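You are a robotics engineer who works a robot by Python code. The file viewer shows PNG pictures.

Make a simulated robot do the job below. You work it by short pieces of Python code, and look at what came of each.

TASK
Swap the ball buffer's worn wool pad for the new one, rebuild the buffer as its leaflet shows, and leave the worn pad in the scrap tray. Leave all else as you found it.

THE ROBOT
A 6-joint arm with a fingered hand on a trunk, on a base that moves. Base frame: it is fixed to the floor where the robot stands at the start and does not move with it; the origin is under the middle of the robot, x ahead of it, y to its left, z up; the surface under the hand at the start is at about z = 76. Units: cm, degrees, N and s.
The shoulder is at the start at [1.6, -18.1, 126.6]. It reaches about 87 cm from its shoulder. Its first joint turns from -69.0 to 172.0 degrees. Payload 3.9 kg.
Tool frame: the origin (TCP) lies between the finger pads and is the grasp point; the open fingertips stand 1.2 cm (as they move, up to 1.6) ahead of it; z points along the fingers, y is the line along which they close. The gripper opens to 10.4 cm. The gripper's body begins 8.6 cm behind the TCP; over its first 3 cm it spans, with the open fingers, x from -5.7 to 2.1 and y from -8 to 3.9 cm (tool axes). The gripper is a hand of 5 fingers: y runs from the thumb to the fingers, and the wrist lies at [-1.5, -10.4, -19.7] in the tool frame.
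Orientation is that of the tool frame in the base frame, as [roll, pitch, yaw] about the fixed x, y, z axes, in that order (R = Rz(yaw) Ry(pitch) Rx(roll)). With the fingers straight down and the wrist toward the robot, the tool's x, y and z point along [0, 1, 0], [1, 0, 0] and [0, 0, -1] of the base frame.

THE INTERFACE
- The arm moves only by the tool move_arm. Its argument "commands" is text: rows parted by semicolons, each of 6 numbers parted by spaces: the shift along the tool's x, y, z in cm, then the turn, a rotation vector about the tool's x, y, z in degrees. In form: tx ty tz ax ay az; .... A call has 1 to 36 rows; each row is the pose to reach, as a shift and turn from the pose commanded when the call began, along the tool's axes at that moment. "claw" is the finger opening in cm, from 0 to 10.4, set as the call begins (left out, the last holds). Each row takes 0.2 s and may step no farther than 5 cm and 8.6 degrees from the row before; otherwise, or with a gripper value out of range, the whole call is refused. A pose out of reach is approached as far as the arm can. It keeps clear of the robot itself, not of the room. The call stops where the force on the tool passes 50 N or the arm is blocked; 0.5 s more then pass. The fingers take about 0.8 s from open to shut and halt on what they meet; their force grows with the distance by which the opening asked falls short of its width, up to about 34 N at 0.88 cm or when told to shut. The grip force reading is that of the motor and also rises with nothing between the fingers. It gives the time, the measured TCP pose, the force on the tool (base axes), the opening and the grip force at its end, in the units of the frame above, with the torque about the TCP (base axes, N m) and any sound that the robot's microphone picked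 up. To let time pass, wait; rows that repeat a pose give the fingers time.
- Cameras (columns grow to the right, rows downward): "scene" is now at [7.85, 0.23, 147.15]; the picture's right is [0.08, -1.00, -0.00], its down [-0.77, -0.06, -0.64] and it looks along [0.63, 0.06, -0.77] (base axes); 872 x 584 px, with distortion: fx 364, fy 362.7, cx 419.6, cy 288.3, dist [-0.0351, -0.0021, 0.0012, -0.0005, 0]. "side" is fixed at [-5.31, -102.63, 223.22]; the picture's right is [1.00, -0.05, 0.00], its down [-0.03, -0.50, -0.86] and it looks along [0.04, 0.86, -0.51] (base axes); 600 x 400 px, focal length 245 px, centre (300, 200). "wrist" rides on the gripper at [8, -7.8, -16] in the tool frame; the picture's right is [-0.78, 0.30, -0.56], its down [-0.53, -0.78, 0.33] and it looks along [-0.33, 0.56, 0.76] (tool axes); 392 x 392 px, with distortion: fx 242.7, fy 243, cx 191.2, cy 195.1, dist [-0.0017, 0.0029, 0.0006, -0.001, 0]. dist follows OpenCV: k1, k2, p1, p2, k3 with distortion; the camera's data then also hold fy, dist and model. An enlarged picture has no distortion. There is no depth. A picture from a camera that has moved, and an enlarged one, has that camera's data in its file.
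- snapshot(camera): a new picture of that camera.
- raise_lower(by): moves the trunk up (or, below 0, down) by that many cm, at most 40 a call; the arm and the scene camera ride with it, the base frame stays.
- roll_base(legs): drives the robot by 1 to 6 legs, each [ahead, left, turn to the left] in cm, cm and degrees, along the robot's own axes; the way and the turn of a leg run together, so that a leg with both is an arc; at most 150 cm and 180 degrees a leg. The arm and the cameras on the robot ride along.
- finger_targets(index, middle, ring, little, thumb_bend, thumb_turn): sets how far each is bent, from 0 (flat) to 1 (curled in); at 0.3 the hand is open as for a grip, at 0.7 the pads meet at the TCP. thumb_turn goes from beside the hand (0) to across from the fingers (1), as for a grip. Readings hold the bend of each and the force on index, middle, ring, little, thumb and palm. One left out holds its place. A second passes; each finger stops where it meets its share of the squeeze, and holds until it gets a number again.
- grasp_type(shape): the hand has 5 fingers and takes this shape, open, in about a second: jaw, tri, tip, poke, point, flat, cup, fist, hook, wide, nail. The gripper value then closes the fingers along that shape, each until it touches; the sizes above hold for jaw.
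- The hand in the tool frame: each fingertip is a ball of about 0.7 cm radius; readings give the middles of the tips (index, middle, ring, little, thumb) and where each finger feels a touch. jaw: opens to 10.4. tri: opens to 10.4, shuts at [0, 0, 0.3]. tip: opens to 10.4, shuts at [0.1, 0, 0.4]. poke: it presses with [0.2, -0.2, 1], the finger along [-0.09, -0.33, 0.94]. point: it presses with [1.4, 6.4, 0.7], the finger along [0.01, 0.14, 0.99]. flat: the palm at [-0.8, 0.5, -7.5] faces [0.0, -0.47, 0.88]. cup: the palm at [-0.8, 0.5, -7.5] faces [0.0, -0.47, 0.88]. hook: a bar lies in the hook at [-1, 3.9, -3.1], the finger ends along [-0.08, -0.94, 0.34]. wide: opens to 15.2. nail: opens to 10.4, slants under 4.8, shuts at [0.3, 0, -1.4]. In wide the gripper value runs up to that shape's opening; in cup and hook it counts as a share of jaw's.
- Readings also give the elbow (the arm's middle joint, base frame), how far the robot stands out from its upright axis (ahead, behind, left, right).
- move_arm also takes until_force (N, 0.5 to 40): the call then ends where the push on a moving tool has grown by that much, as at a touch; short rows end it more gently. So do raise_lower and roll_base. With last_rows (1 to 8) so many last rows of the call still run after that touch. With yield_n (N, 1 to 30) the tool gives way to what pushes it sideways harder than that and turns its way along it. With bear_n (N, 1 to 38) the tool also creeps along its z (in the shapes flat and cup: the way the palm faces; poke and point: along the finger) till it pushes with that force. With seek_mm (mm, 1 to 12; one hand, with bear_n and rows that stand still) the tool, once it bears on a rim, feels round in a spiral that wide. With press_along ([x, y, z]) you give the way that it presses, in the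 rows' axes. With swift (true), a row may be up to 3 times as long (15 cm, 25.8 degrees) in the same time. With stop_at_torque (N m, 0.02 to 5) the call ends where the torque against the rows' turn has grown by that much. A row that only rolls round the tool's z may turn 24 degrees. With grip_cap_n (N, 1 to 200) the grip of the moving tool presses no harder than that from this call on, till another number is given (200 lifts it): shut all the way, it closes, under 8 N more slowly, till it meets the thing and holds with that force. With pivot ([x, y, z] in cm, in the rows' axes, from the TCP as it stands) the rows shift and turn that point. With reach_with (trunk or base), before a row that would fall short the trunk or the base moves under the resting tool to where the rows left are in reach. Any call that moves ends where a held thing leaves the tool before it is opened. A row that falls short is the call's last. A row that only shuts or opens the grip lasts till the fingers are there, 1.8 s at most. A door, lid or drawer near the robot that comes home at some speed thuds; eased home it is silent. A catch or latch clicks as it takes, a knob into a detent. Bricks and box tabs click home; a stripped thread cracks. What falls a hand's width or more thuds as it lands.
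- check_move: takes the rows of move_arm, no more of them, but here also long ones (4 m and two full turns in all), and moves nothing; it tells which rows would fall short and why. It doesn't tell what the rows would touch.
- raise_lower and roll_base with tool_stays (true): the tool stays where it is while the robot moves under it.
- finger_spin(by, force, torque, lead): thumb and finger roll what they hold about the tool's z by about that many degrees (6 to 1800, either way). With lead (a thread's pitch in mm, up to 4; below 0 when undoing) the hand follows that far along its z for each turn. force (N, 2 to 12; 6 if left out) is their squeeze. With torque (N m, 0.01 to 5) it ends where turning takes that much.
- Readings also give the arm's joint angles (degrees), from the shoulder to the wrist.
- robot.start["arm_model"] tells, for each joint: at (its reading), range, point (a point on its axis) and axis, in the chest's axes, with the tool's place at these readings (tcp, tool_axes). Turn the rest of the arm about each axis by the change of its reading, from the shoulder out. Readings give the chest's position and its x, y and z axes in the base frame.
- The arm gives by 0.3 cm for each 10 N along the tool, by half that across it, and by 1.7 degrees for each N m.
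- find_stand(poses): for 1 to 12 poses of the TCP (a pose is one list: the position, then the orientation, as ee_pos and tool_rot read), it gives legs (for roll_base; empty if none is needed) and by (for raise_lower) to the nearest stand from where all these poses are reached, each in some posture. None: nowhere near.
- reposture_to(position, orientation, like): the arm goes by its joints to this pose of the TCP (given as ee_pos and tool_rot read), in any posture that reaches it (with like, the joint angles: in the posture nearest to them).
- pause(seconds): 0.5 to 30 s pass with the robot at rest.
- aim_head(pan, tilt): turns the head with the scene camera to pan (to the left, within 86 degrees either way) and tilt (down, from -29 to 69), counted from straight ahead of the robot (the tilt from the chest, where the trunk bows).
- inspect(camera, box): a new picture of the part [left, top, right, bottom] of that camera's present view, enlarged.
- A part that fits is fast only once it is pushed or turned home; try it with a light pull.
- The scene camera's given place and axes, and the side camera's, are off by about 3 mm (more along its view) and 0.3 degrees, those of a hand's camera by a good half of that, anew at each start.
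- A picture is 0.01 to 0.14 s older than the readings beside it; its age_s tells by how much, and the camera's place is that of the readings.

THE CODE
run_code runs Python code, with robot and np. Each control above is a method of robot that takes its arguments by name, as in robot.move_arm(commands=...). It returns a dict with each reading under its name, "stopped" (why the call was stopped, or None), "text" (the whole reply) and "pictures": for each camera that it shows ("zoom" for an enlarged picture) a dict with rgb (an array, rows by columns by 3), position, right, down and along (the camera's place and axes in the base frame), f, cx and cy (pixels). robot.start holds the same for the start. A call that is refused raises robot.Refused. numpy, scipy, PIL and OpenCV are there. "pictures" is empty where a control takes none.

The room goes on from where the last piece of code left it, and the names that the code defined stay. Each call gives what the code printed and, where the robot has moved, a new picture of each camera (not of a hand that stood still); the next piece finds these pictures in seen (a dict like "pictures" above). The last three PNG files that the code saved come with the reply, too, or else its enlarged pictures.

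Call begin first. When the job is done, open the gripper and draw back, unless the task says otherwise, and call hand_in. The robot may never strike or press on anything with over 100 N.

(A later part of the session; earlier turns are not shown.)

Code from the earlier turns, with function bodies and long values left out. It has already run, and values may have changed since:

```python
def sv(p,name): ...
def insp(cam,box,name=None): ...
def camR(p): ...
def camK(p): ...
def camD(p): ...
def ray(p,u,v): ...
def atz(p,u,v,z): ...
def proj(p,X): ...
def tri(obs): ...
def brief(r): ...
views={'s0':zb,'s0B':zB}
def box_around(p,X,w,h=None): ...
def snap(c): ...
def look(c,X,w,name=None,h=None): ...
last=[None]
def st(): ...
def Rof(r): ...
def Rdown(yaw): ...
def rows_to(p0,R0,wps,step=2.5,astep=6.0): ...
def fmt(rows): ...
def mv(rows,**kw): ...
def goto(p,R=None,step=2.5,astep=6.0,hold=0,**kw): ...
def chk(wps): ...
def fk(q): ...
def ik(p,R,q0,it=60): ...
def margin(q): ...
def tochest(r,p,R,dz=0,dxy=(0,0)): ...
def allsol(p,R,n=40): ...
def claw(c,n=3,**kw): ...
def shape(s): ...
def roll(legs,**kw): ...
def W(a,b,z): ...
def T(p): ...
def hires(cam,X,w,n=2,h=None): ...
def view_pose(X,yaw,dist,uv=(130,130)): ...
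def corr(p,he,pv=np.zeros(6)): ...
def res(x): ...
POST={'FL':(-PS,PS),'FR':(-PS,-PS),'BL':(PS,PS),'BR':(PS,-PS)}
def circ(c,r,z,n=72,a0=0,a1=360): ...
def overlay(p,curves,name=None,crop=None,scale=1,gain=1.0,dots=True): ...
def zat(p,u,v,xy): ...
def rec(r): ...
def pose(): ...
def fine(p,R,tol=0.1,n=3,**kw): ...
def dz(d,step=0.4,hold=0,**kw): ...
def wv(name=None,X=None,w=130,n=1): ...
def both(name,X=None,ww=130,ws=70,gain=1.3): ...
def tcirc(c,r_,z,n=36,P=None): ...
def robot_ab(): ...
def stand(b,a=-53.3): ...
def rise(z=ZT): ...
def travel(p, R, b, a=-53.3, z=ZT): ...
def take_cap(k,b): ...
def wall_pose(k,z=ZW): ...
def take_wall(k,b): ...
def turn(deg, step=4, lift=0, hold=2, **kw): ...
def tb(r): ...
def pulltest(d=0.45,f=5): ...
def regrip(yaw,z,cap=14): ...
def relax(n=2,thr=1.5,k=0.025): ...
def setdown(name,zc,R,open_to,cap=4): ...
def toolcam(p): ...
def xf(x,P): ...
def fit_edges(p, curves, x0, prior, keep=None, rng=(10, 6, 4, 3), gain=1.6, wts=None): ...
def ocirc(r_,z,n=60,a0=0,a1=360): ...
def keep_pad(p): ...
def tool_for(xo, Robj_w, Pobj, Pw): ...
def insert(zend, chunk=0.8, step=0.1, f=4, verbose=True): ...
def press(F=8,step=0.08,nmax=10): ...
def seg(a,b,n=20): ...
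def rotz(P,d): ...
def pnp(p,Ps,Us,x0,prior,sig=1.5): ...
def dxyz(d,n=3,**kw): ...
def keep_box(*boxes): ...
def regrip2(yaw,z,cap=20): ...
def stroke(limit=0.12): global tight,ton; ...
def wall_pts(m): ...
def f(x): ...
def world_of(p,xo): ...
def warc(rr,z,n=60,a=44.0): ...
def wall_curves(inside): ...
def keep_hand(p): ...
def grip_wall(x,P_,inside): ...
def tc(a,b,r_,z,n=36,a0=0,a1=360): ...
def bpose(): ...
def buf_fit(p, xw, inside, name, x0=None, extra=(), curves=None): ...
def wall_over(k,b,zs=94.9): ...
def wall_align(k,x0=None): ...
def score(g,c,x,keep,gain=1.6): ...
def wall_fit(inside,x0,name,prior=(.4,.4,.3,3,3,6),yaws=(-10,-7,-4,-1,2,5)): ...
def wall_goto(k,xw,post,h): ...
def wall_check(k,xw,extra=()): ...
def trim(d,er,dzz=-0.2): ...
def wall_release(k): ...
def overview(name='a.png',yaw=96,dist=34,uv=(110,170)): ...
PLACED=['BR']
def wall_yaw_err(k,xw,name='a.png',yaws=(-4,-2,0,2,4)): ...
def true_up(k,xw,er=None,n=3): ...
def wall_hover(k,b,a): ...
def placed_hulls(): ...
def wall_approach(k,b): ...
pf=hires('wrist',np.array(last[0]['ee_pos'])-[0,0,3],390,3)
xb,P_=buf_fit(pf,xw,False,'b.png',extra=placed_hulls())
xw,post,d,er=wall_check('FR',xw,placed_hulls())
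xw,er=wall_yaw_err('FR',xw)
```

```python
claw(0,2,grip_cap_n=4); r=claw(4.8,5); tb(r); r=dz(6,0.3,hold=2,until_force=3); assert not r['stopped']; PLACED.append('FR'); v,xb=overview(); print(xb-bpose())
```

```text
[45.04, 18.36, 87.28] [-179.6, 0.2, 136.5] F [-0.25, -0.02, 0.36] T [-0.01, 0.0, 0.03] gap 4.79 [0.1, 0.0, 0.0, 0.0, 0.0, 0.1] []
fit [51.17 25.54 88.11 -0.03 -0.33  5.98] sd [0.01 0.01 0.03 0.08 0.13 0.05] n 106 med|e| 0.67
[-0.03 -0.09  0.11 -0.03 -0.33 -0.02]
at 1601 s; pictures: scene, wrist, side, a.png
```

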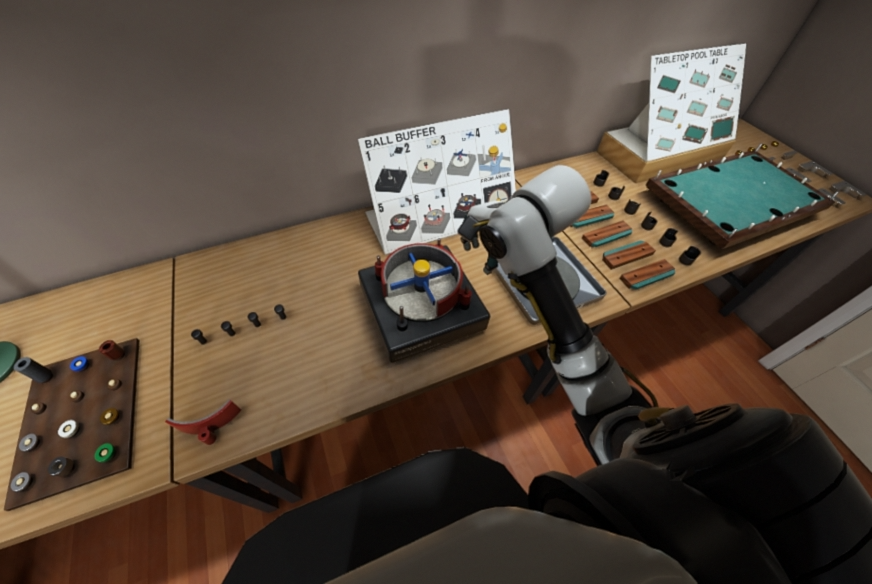

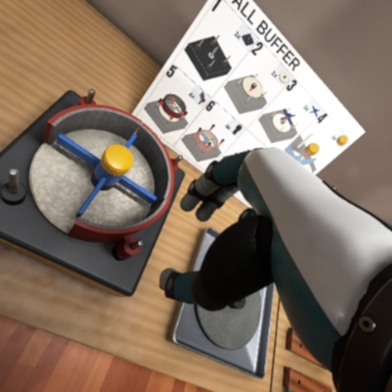

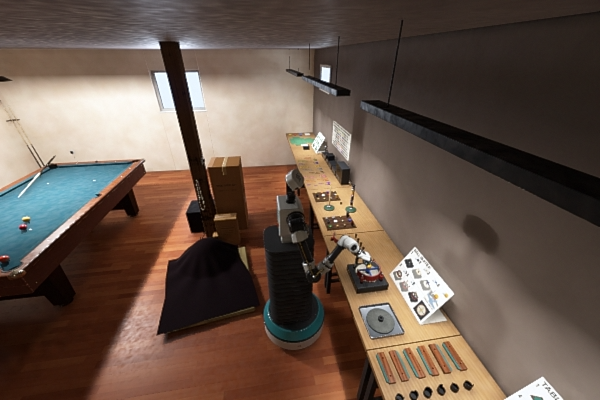

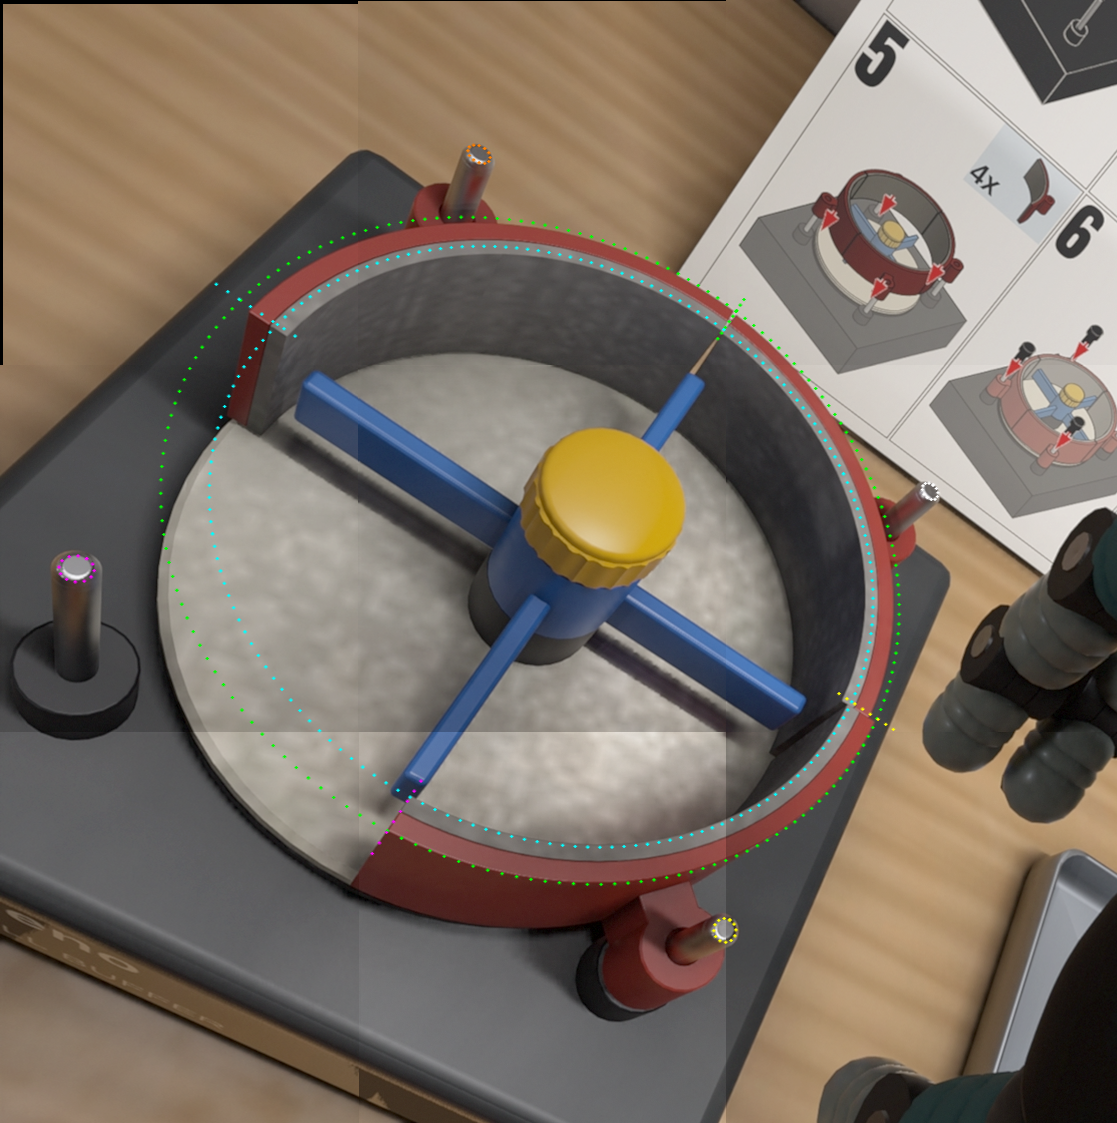

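```python
x,P_=wall_hover('FL',76,-57); print(x,P_[0])
```

```text
scores [(np.float64(18.3), np.float64(1.4)), (np.float64(8.5), np.float64(-1.1)), (np.float64(8.4), np.float64(-2.2)), (np.float64(8.0), np.float64(-6.7)), (np.float64(6.6), np.float64(-7.9)), (np.float64(4.8), np.float64(4.7))]
fit [ 0.24 -0.71  4.04 -0.69  0.3   1.47] sd [0.01 0.02 0.04 0.19 0.21 0.16] n 171 med|e| 0.52
[ 0.24 -0.71  4.04 -0.69  0.3   1.47] [33.25 73.83 83.12]
at 1611 s; pictures: scene, wrist, side, a.png
```

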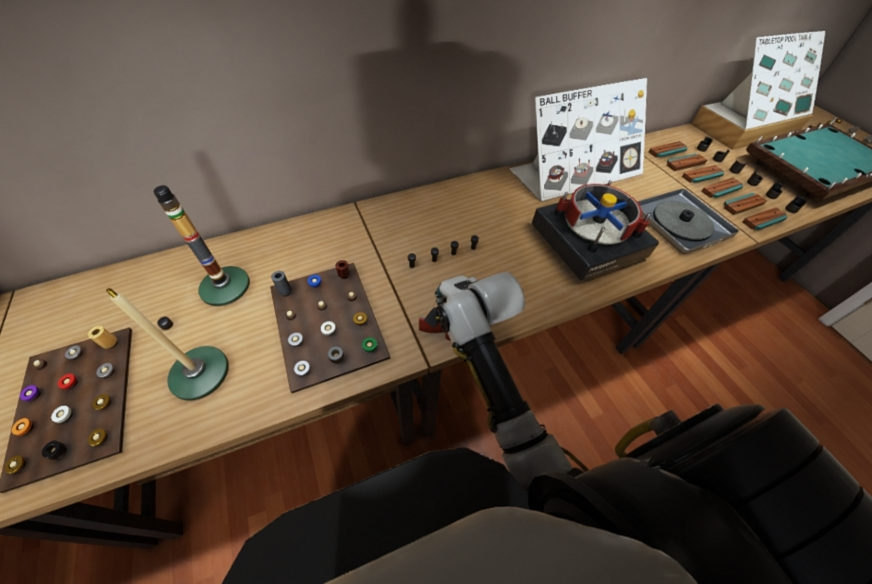

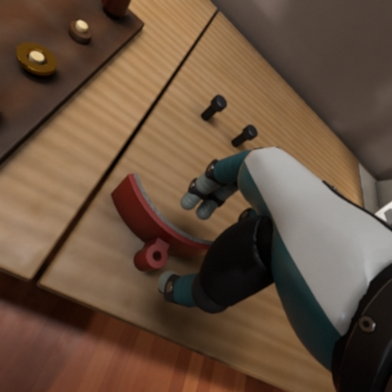

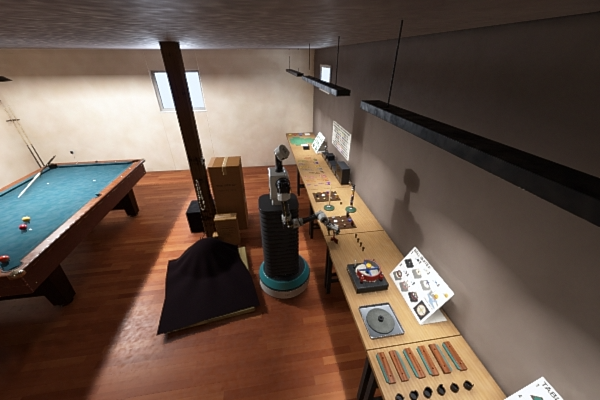

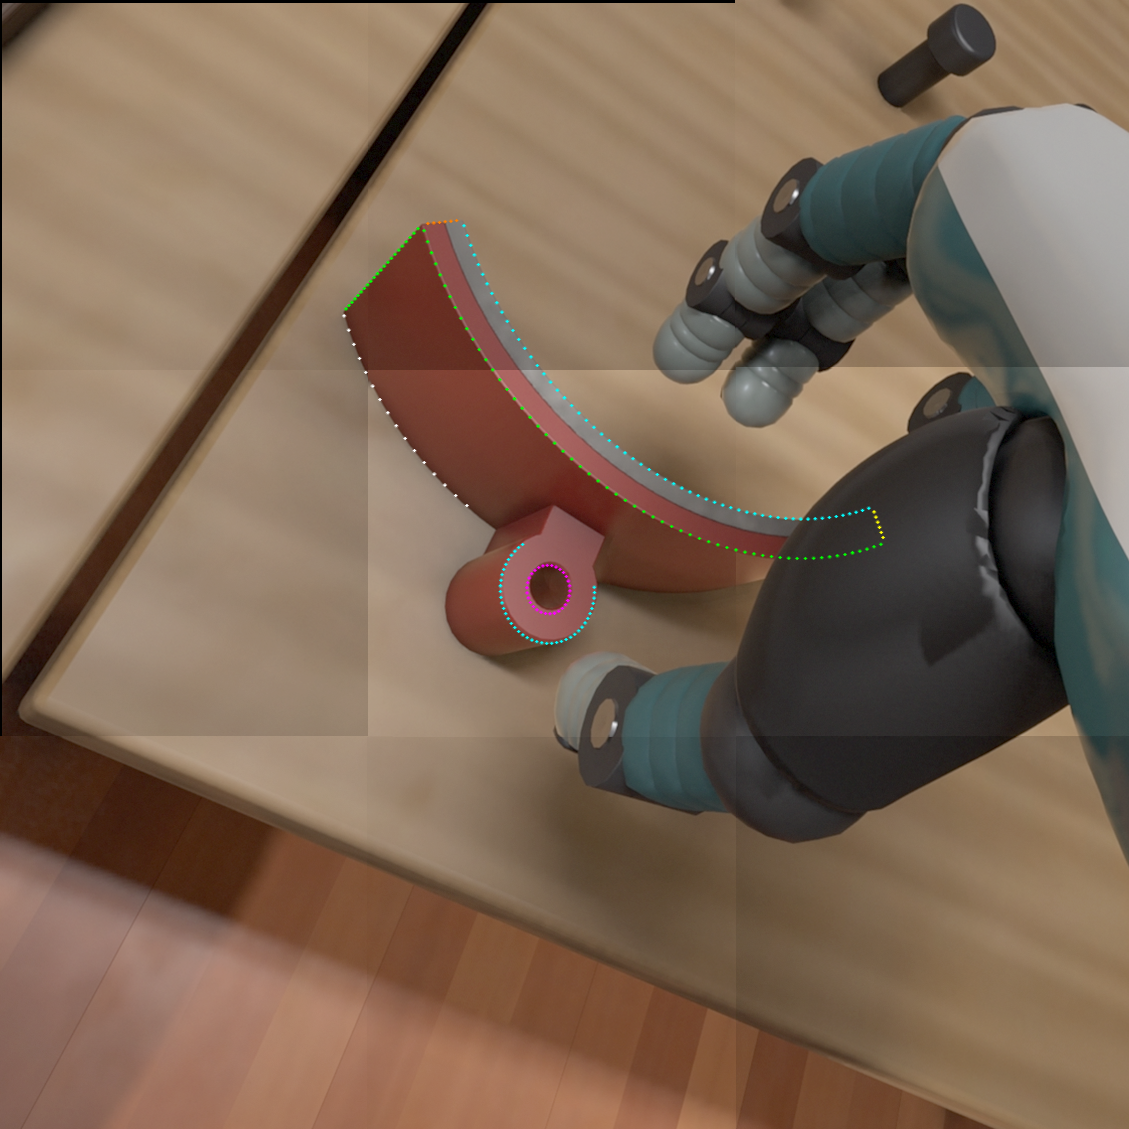

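```python
grip_wall(x,P_,False); claw(0,1,grip_cap_n=11)
wall_over('FL',40,95.1)
xw,pv=wall_fit(False,np.array([-0.1,-0.7,-0.5,0,0,-2]),'a.png',yaws=(-6,-4,-2,0,2,4,6)); pf=hires('wrist',np.array(last[0]['ee_pos'])-[0,0,3],390,3)
xb,P_=buf_fit(pf,xw,False,'b.png',extra=placed_hulls()); post=xf(xb,[POST['FL'][0],POST['FL'][1],2.65])[0]; print(post,pose()[0])
```

```text
grip 2.97 [8.5, 8.0, 0.1, 0.0, 15.8, 0.0] [-0.06, 0.05, 0.18] [[0.77, 2.1, 0.46], [-0.77, 2.28, 0.3], [-2.48, -0.56, -6.41], [-3.54, -0.64, -6.84], [-0.04, -2.22, 0.3]]
[33.21, 73.99, 82.58] [-179.9, 0.1, 94.1] F [-0.48, -0.15, -0.65] T [0.01, 0.02, 0.0] gap 2.78 [8.1, 8.1, 0.0, 0.0, 15.5, 0.0] []
scores [(np.float64(18.4), np.float64(-3.4)), (np.float64(18.4), np.float64(-3.4)), (np.float64(18.4), np.float64(-3.4)), (np.float64(14.1), np.float64(-0.1)), (np.float64(13.9), np.float64(-6.4)), (np.float64(10.3), np.float64(-10.1)), (np.float64(9.0), np.float64(1.4))]
fit [-0.18 -0.69 -0.55 -0.87  0.11 -3.39] sd [0.01 0.02 0.03 0.25 0.21 0.2 ] n 110 med|e| 0.48
fit [51.22 25.88 88.05  0.02  0.01  6.02] sd [0.02 0.02 0.04 0.06 0.05 0.06] n 109 med|e| 1.07
buffer corr [0.02 0.25 0.05 0.02 0.01 0.02]
[43.22 32.35 90.7 ] [43.66 31.81 94.67]
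at 1635 s; pictures: scene, wrist, side, a.png, b.png
```

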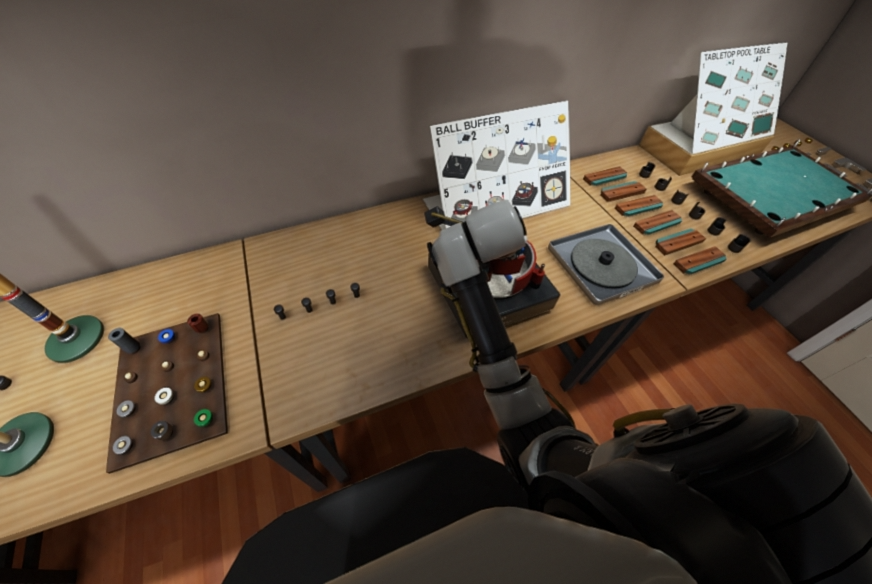

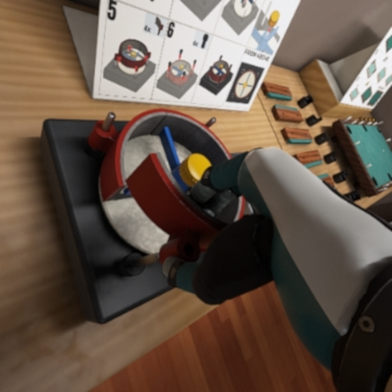

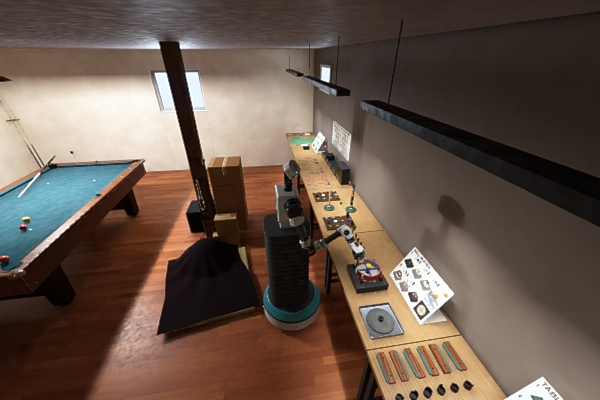

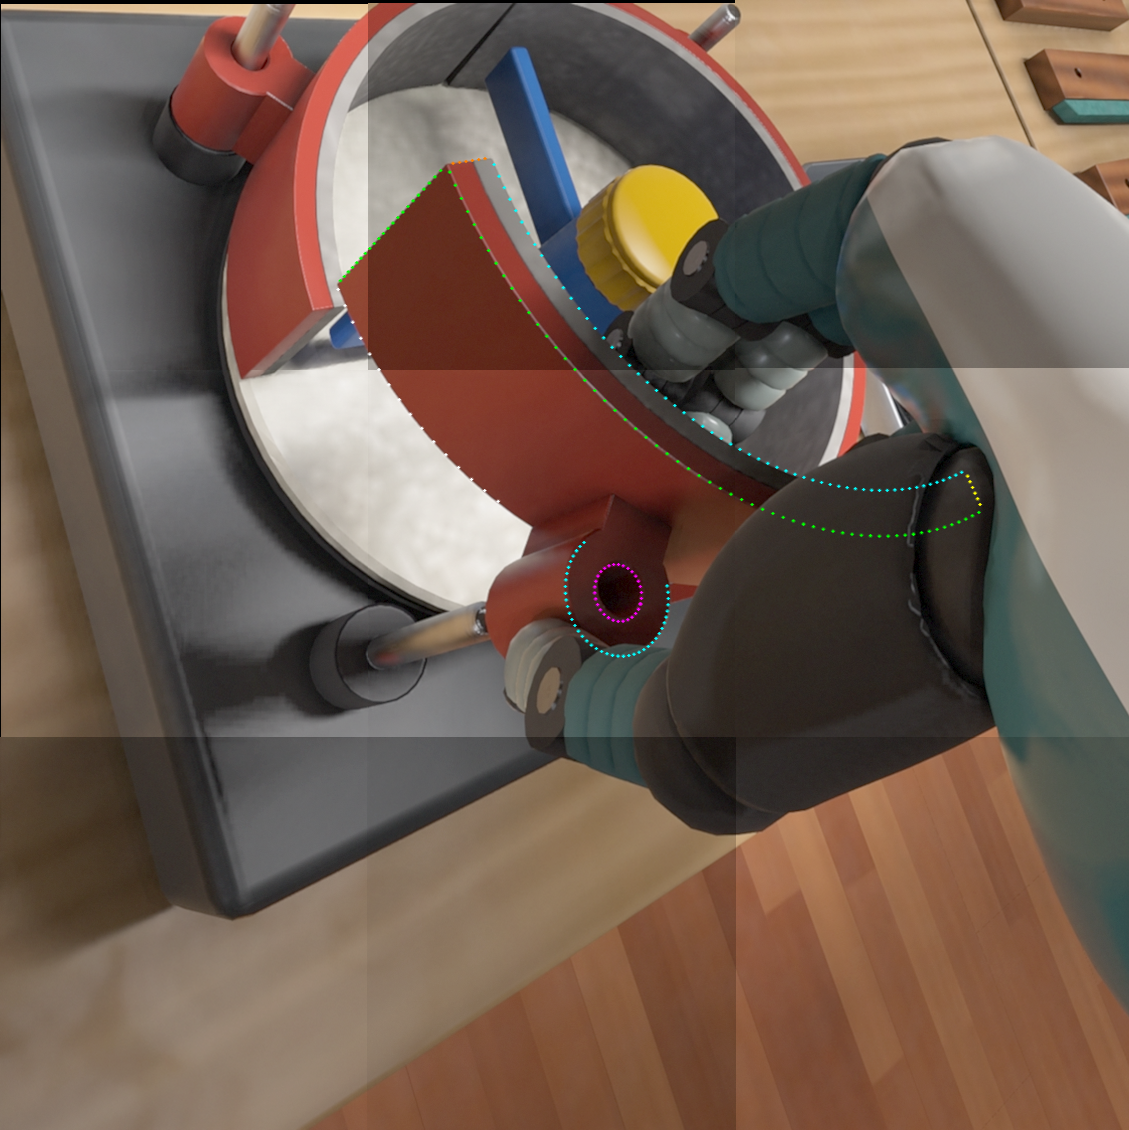

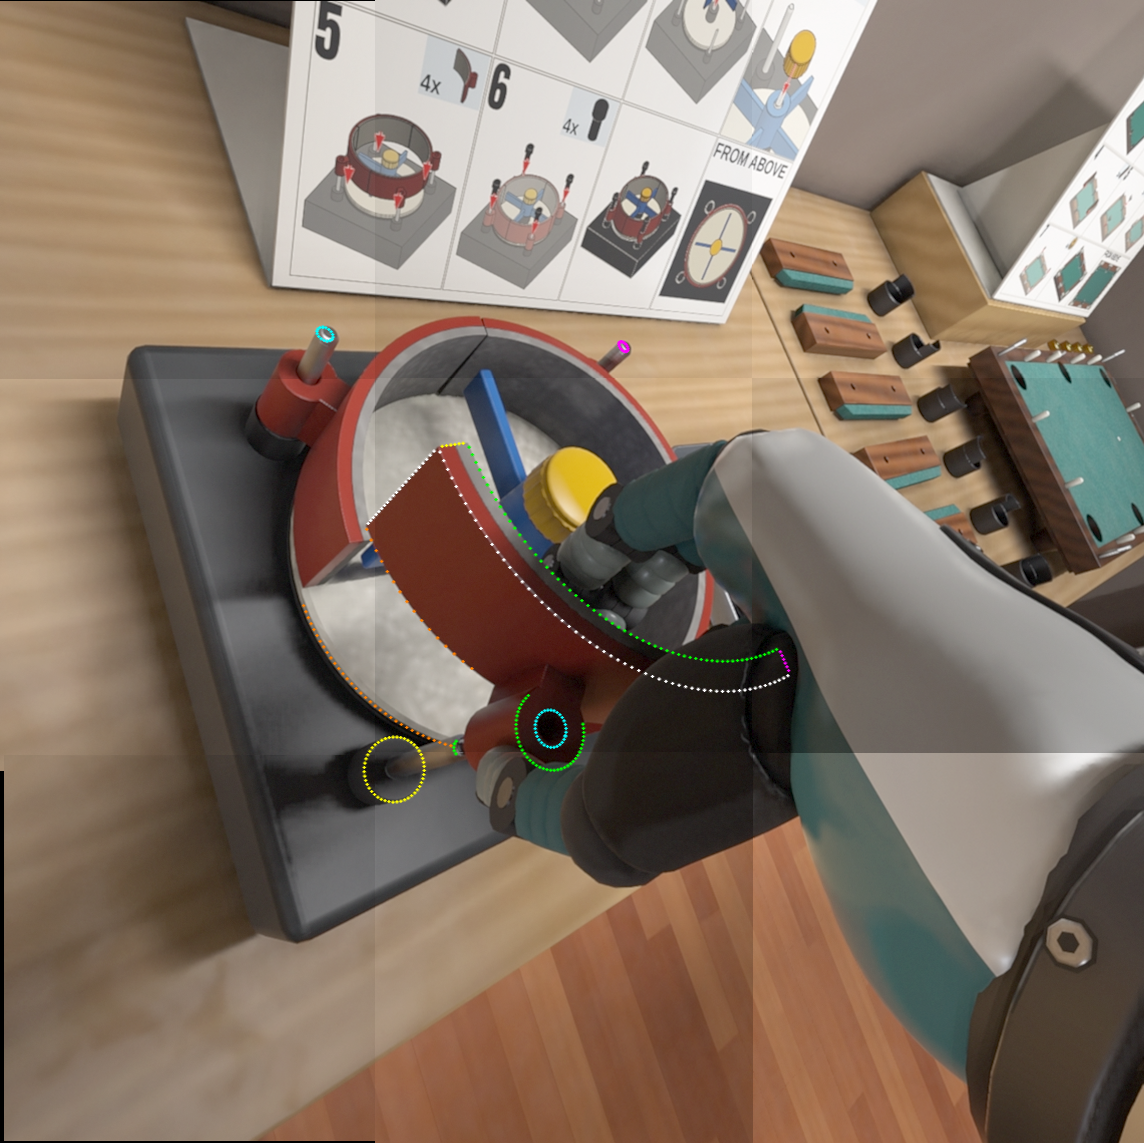

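```python
wall_goto('FL',xw,post,0.5); xw,post,d,er=wall_check('FL',xw,placed_hulls()); tb(last[0])
```

```text
scores [(np.float64(18.5), np.float64(-3.9)), (np.float64(18.5), np.float64(-3.9)), (np.float64(18.5), np.float64(-3.9))]
fit [-0.2  -0.69 -0.58 -0.77  0.2  -3.87] sd [0.01 0.02 0.03 0.24 0.21 0.2 ] n 108 med|e| 0.48
fit [51.23 25.77 88.02  0.01  0.01  6.02] sd [0.02 0.02 0.03 0.05 0.05 0.05] n 106 med|e| 0.97
buffer corr [0.03 0.14 0.02 0.01 0.01 0.02]
post [43.23 32.25 90.67] hole bottom [43.19 32.37 91.34] d [ 0.04 -0.12 -0.66] rot err (world) [-0.04 -0.25 -0.21]
[43.89, 32.0, 93.52] [-179.0, 0.3, 47.4] F [-0.33, -0.02, -0.67] T [-0.01, 0.01, -0.01] gap 3.01 [5.0, 5.2, 0.1, 0.0, 9.6, 0.1] []
at 1638 s; pictures: scene, wrist, side, a.png, b.png
```

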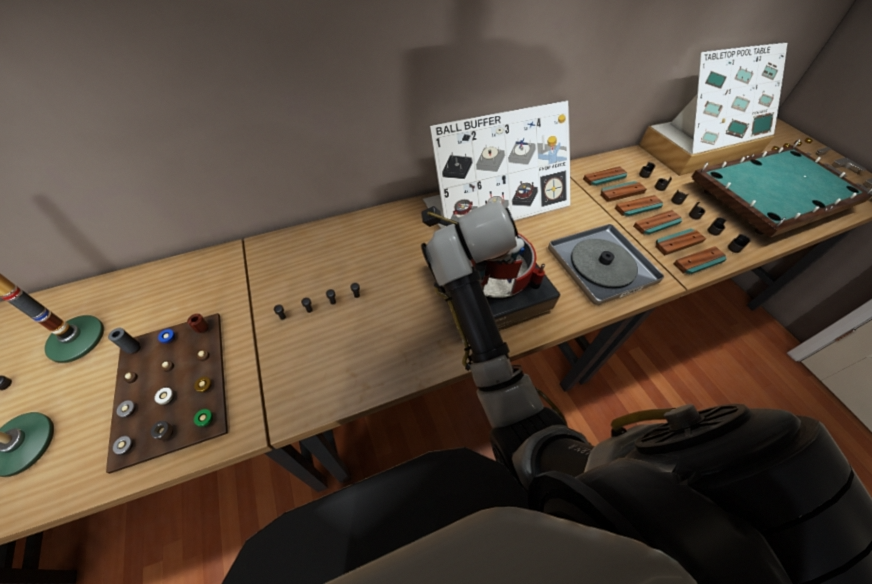

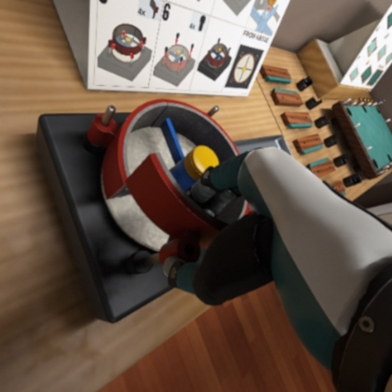

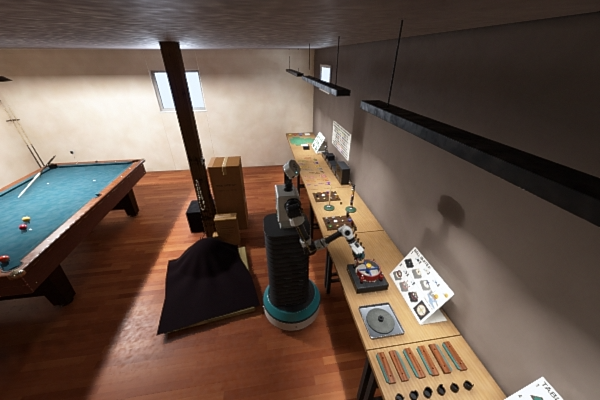

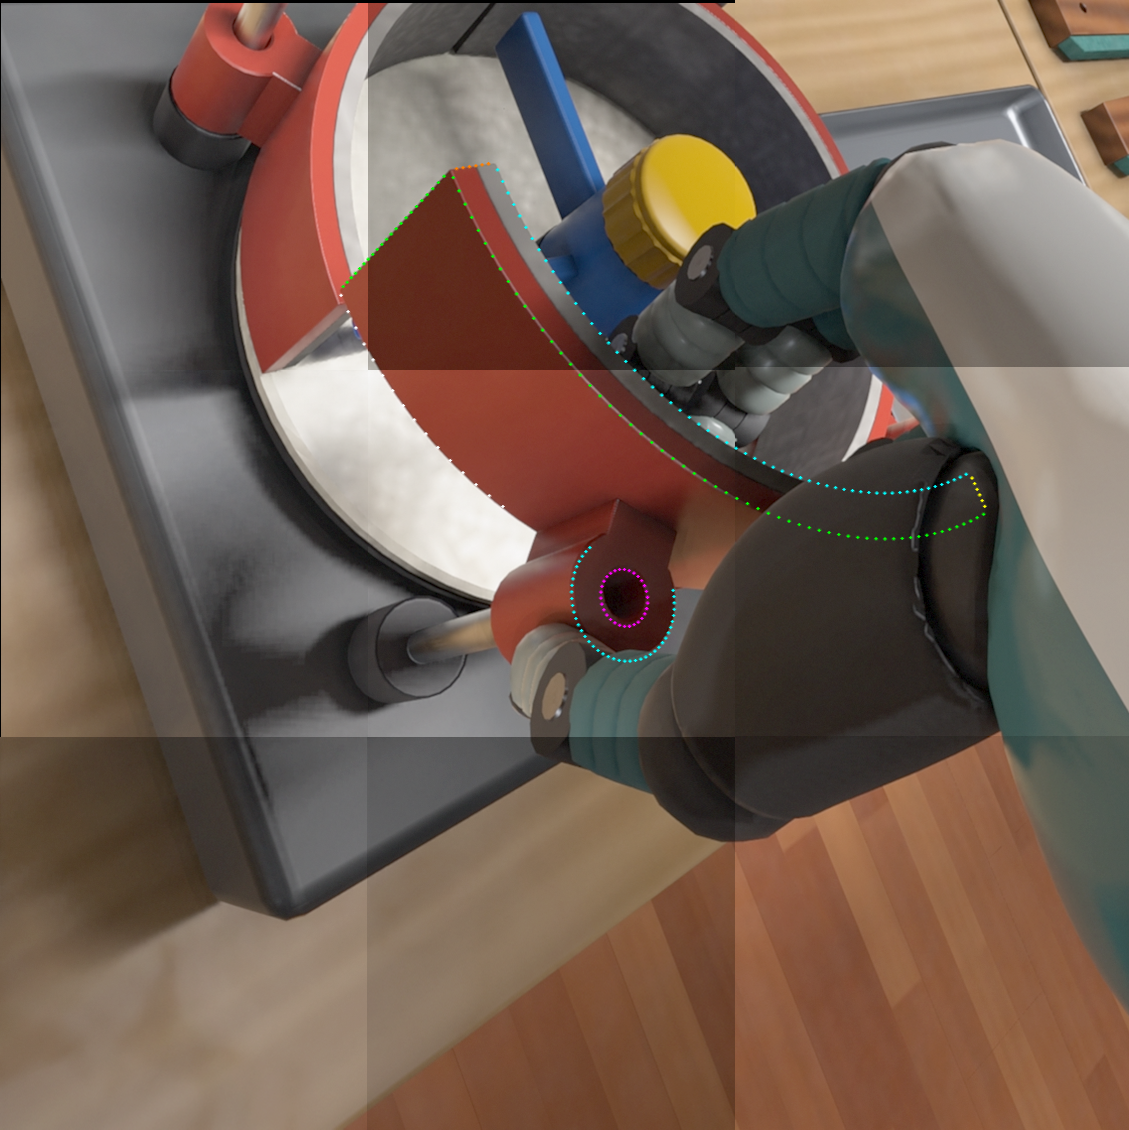

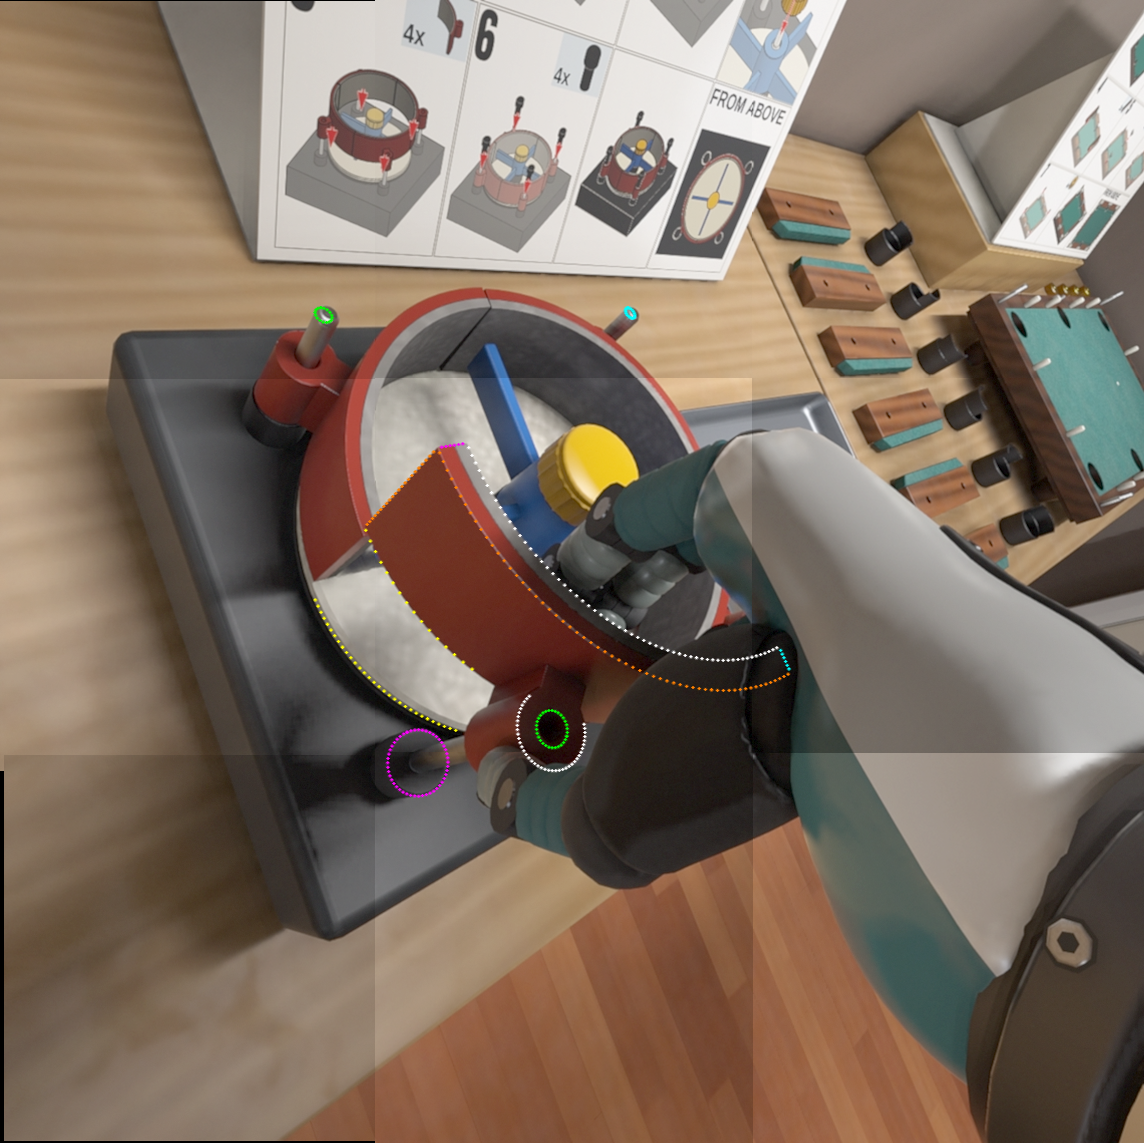

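```python
trim(d*0.7, er*[0,0,1]); r=insert(87.05,f=4); relax(2,thr=1.2); tb(st()); wv('a.png',np.array(last[0]['ee_pos'])-[0,0,1],330,3)
```

```text
STOP stopped in row 8: the force on the tool changed by as much as was asked; the commanded pose now lies on the row's line, as far along as the tool got
[43.94, 31.99, 92.89] [-179.1, 0.3, 47.4] F [0.5, -1.3, -0.6] T [0.04, 0.05, 0.02] gap 3.06 [5.3, 5.8, 0.0, 0.0, 9.5, 0.1] []
[43.94, 31.98, 92.89] [-179.1, 0.3, 47.4] F [0.13, -0.74, -0.65] T [-0.03, -0.01, -0.05] gap 3.06 [5.3, 5.7, 0.0, 0.1, 9.7, 0.0] []
at 1642 s; pictures: scene, wrist, side, a.png
```

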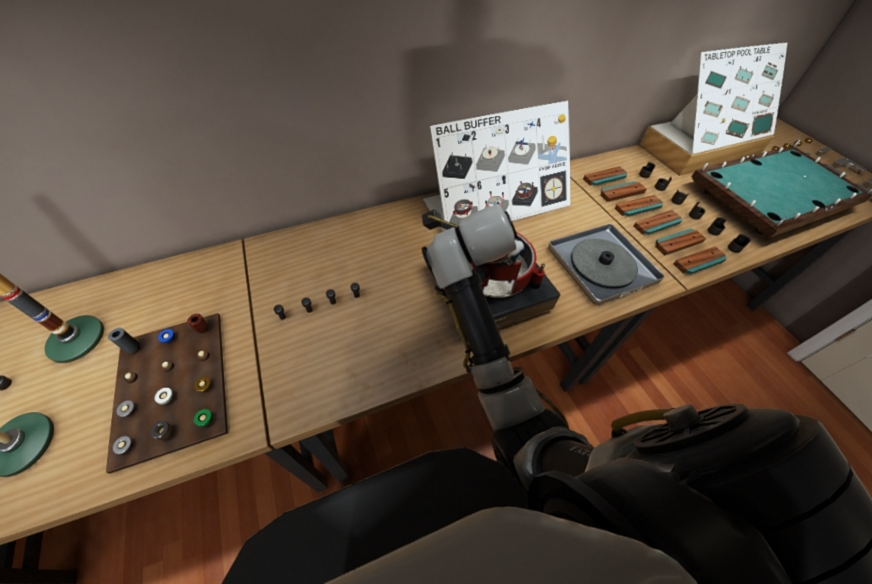

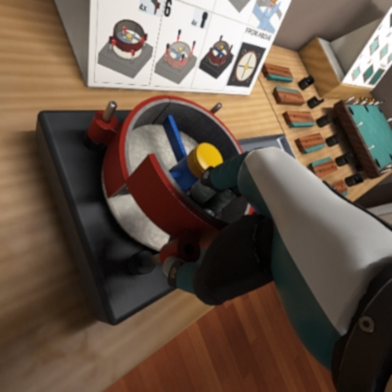

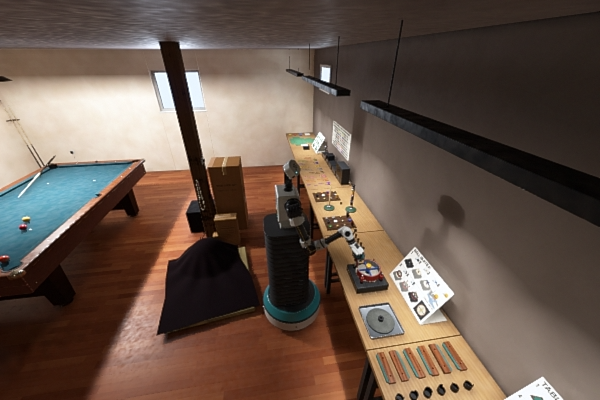

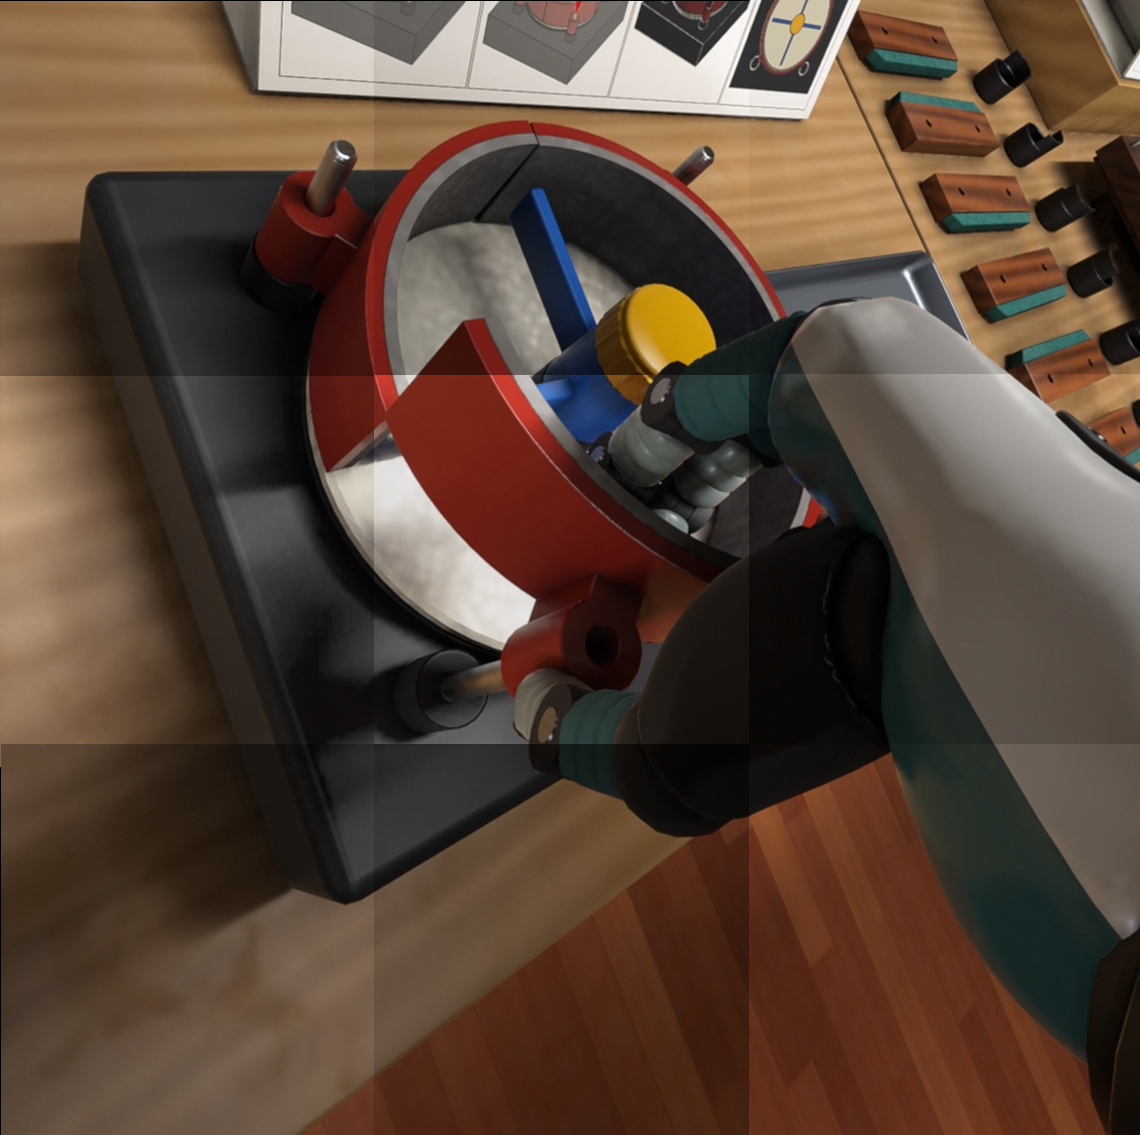

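```python
r=dxyz([0.04,-0.1,0]); tb(r); r=insert(87.05,f=4); relax(2,thr=1.2); tb(st()); wv('a.png',np.array(last[0]['ee_pos'])-[0,0,1],330,3)
```

```text
[43.88, 31.69, 92.91] [-179.1, 0.3, 47.4] F [-0.29, 0.06, -0.31] T [0.03, 0.0, 0.0] gap 3.01 [4.8, 5.3, 0.0, 0.0, 9.1, 0.0] []
[43.96, 31.84, 92.02] [-179.1, 0.3, 47.4] F [0.56, -0.43, -0.59] T [0.01, 0.02, -0.02] gap 3.04 [4.8, 5.9, 0.1, 0.0, 9.4, 0.1] []
[43.9, 31.89, 91.21] [-179.1, 0.3, 47.4] F [0.29, 0.43, -0.33] T [0.02, 0.0, -0.03] gap 3.06 [4.7, 5.6, 0.0, 0.1, 9.5, 0.0] []
[43.99, 31.74, 90.54] [-179.0, 0.3, 47.4] F [0.57, 0.72, -0.89] T [0.01, 0.03, -0.01] gap 3.06 [4.6, 5.5, 0.0, 0.1, 9.8, 0.0] []
[43.92, 31.84, 89.83] [-179.1, 0.3, 47.4] F [0.49, 0.35, -0.64] T [-0.02, -0.01, -0.01] gap 3.06 [5.2, 5.9, 0.0, 0.0, 9.0, 0.1] []
[43.96, 31.68, 88.75] [-179.1, 0.3, 47.4] F [0.04, -0.14, -0.35] T [-0.03, 0.03, 0.02] gap 2.99 [4.7, 5.4, 0.0, 0.0, 9.6, 0.1] []
[43.89, 31.75, 88.17] [-179.1, 0.3, 47.4] F [0.32, -0.67, -0.25] T [0.01, 0.01, 0.0] gap 2.97 [4.9, 5.4, 0.0, 0.1, 8.9, 0.0] []
[43.91, 31.93, 87.38] [-179.1, 0.3, 47.4] F [2.24, 0.14, 0.2] T [0.03, 0.0, -0.03] gap 3.04 [5.4, 6.2, 0.0, 0.0, 9.5, 0.0] []
STOP stopped in row 4: the force on the tool changed by as much as was asked; the commanded pose now lies on the row's line, as far along as the tool got
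[43.82, 31.79, 87.38] [-179.1, 0.3, 47.4] F [1.2, -0.3, 0.5] T [0.02, 0.03, -0.02] gap 2.95 [4.4, 6.4, 0.1, 0.0, 9.5, 0.0] []
[43.8, 31.81, 87.36] [-179.1, 0.3, 47.4] F [1.45, -0.69, 1.71] T [0.0, -0.02, 0.01] gap 2.99 [5.0, 6.6, 0.0, 0.0, 9.6, 0.0] []
at 1664 s; pictures: scene, wrist, side, a.png
```

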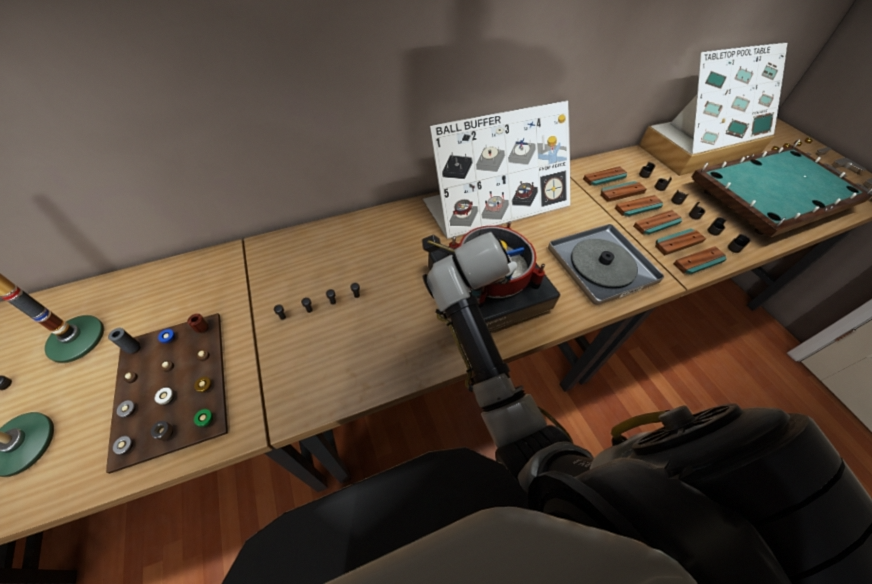

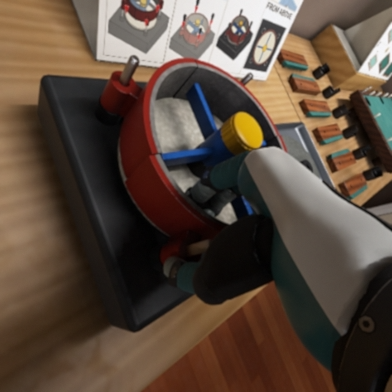

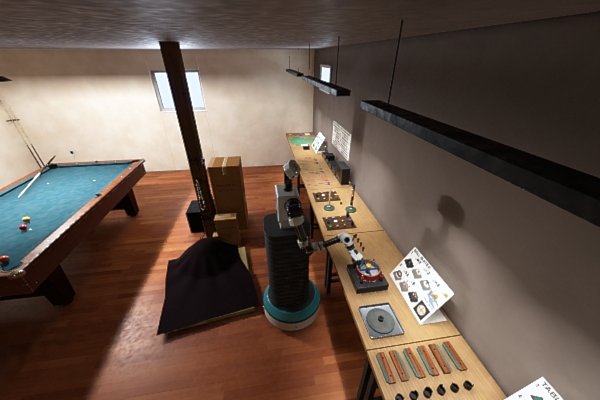

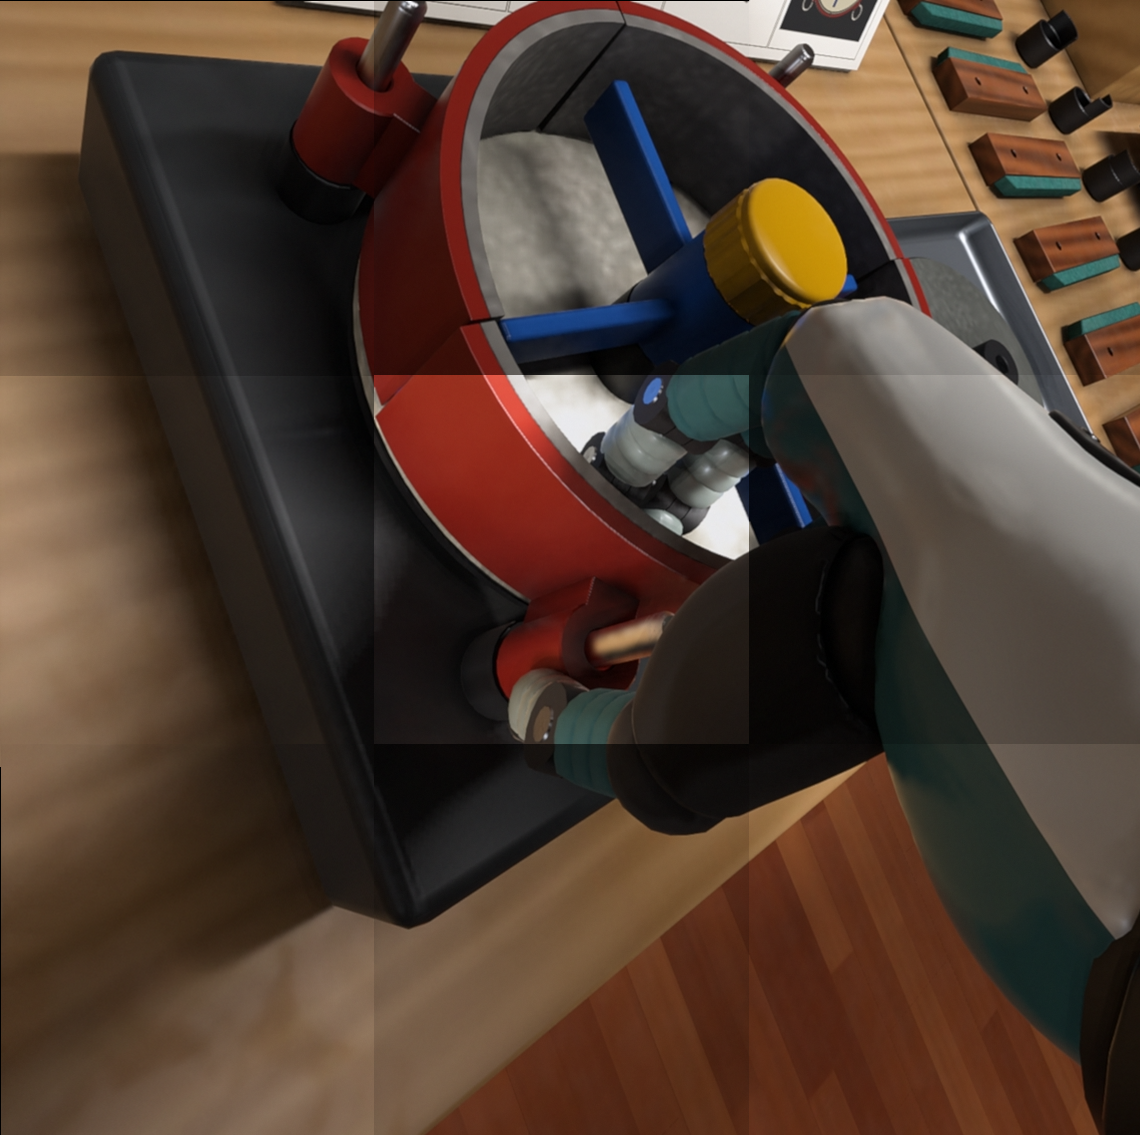

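```python
claw(0,2,grip_cap_n=4); r=claw(4.8,5); tb(r); r=dz(6,0.3,hold=2,until_force=3); assert not r['stopped']; PLACED.append('FL'); v,xb=overview(); print(xb-bpose()); views['ring1']=v
```

```text
[43.99, 31.71, 87.25] [-179.1, 0.3, 47.4] F [0.05, -0.01, 0.21] T [0.0, 0.01, 0.02] gap 4.88 [0.0, 0.0, 0.0, 0.0, 0.0, 0.1] []
fit [51.09 25.56 88.18  0.01 -0.15  5.88] sd [0.02 0.01 0.04 0.08 0.18 0.06] n 62 med|e| 0.57
[-0.11 -0.07  0.18  0.01 -0.15 -0.12]
at 1675 s; pictures: scene, wrist, side, a.png
```

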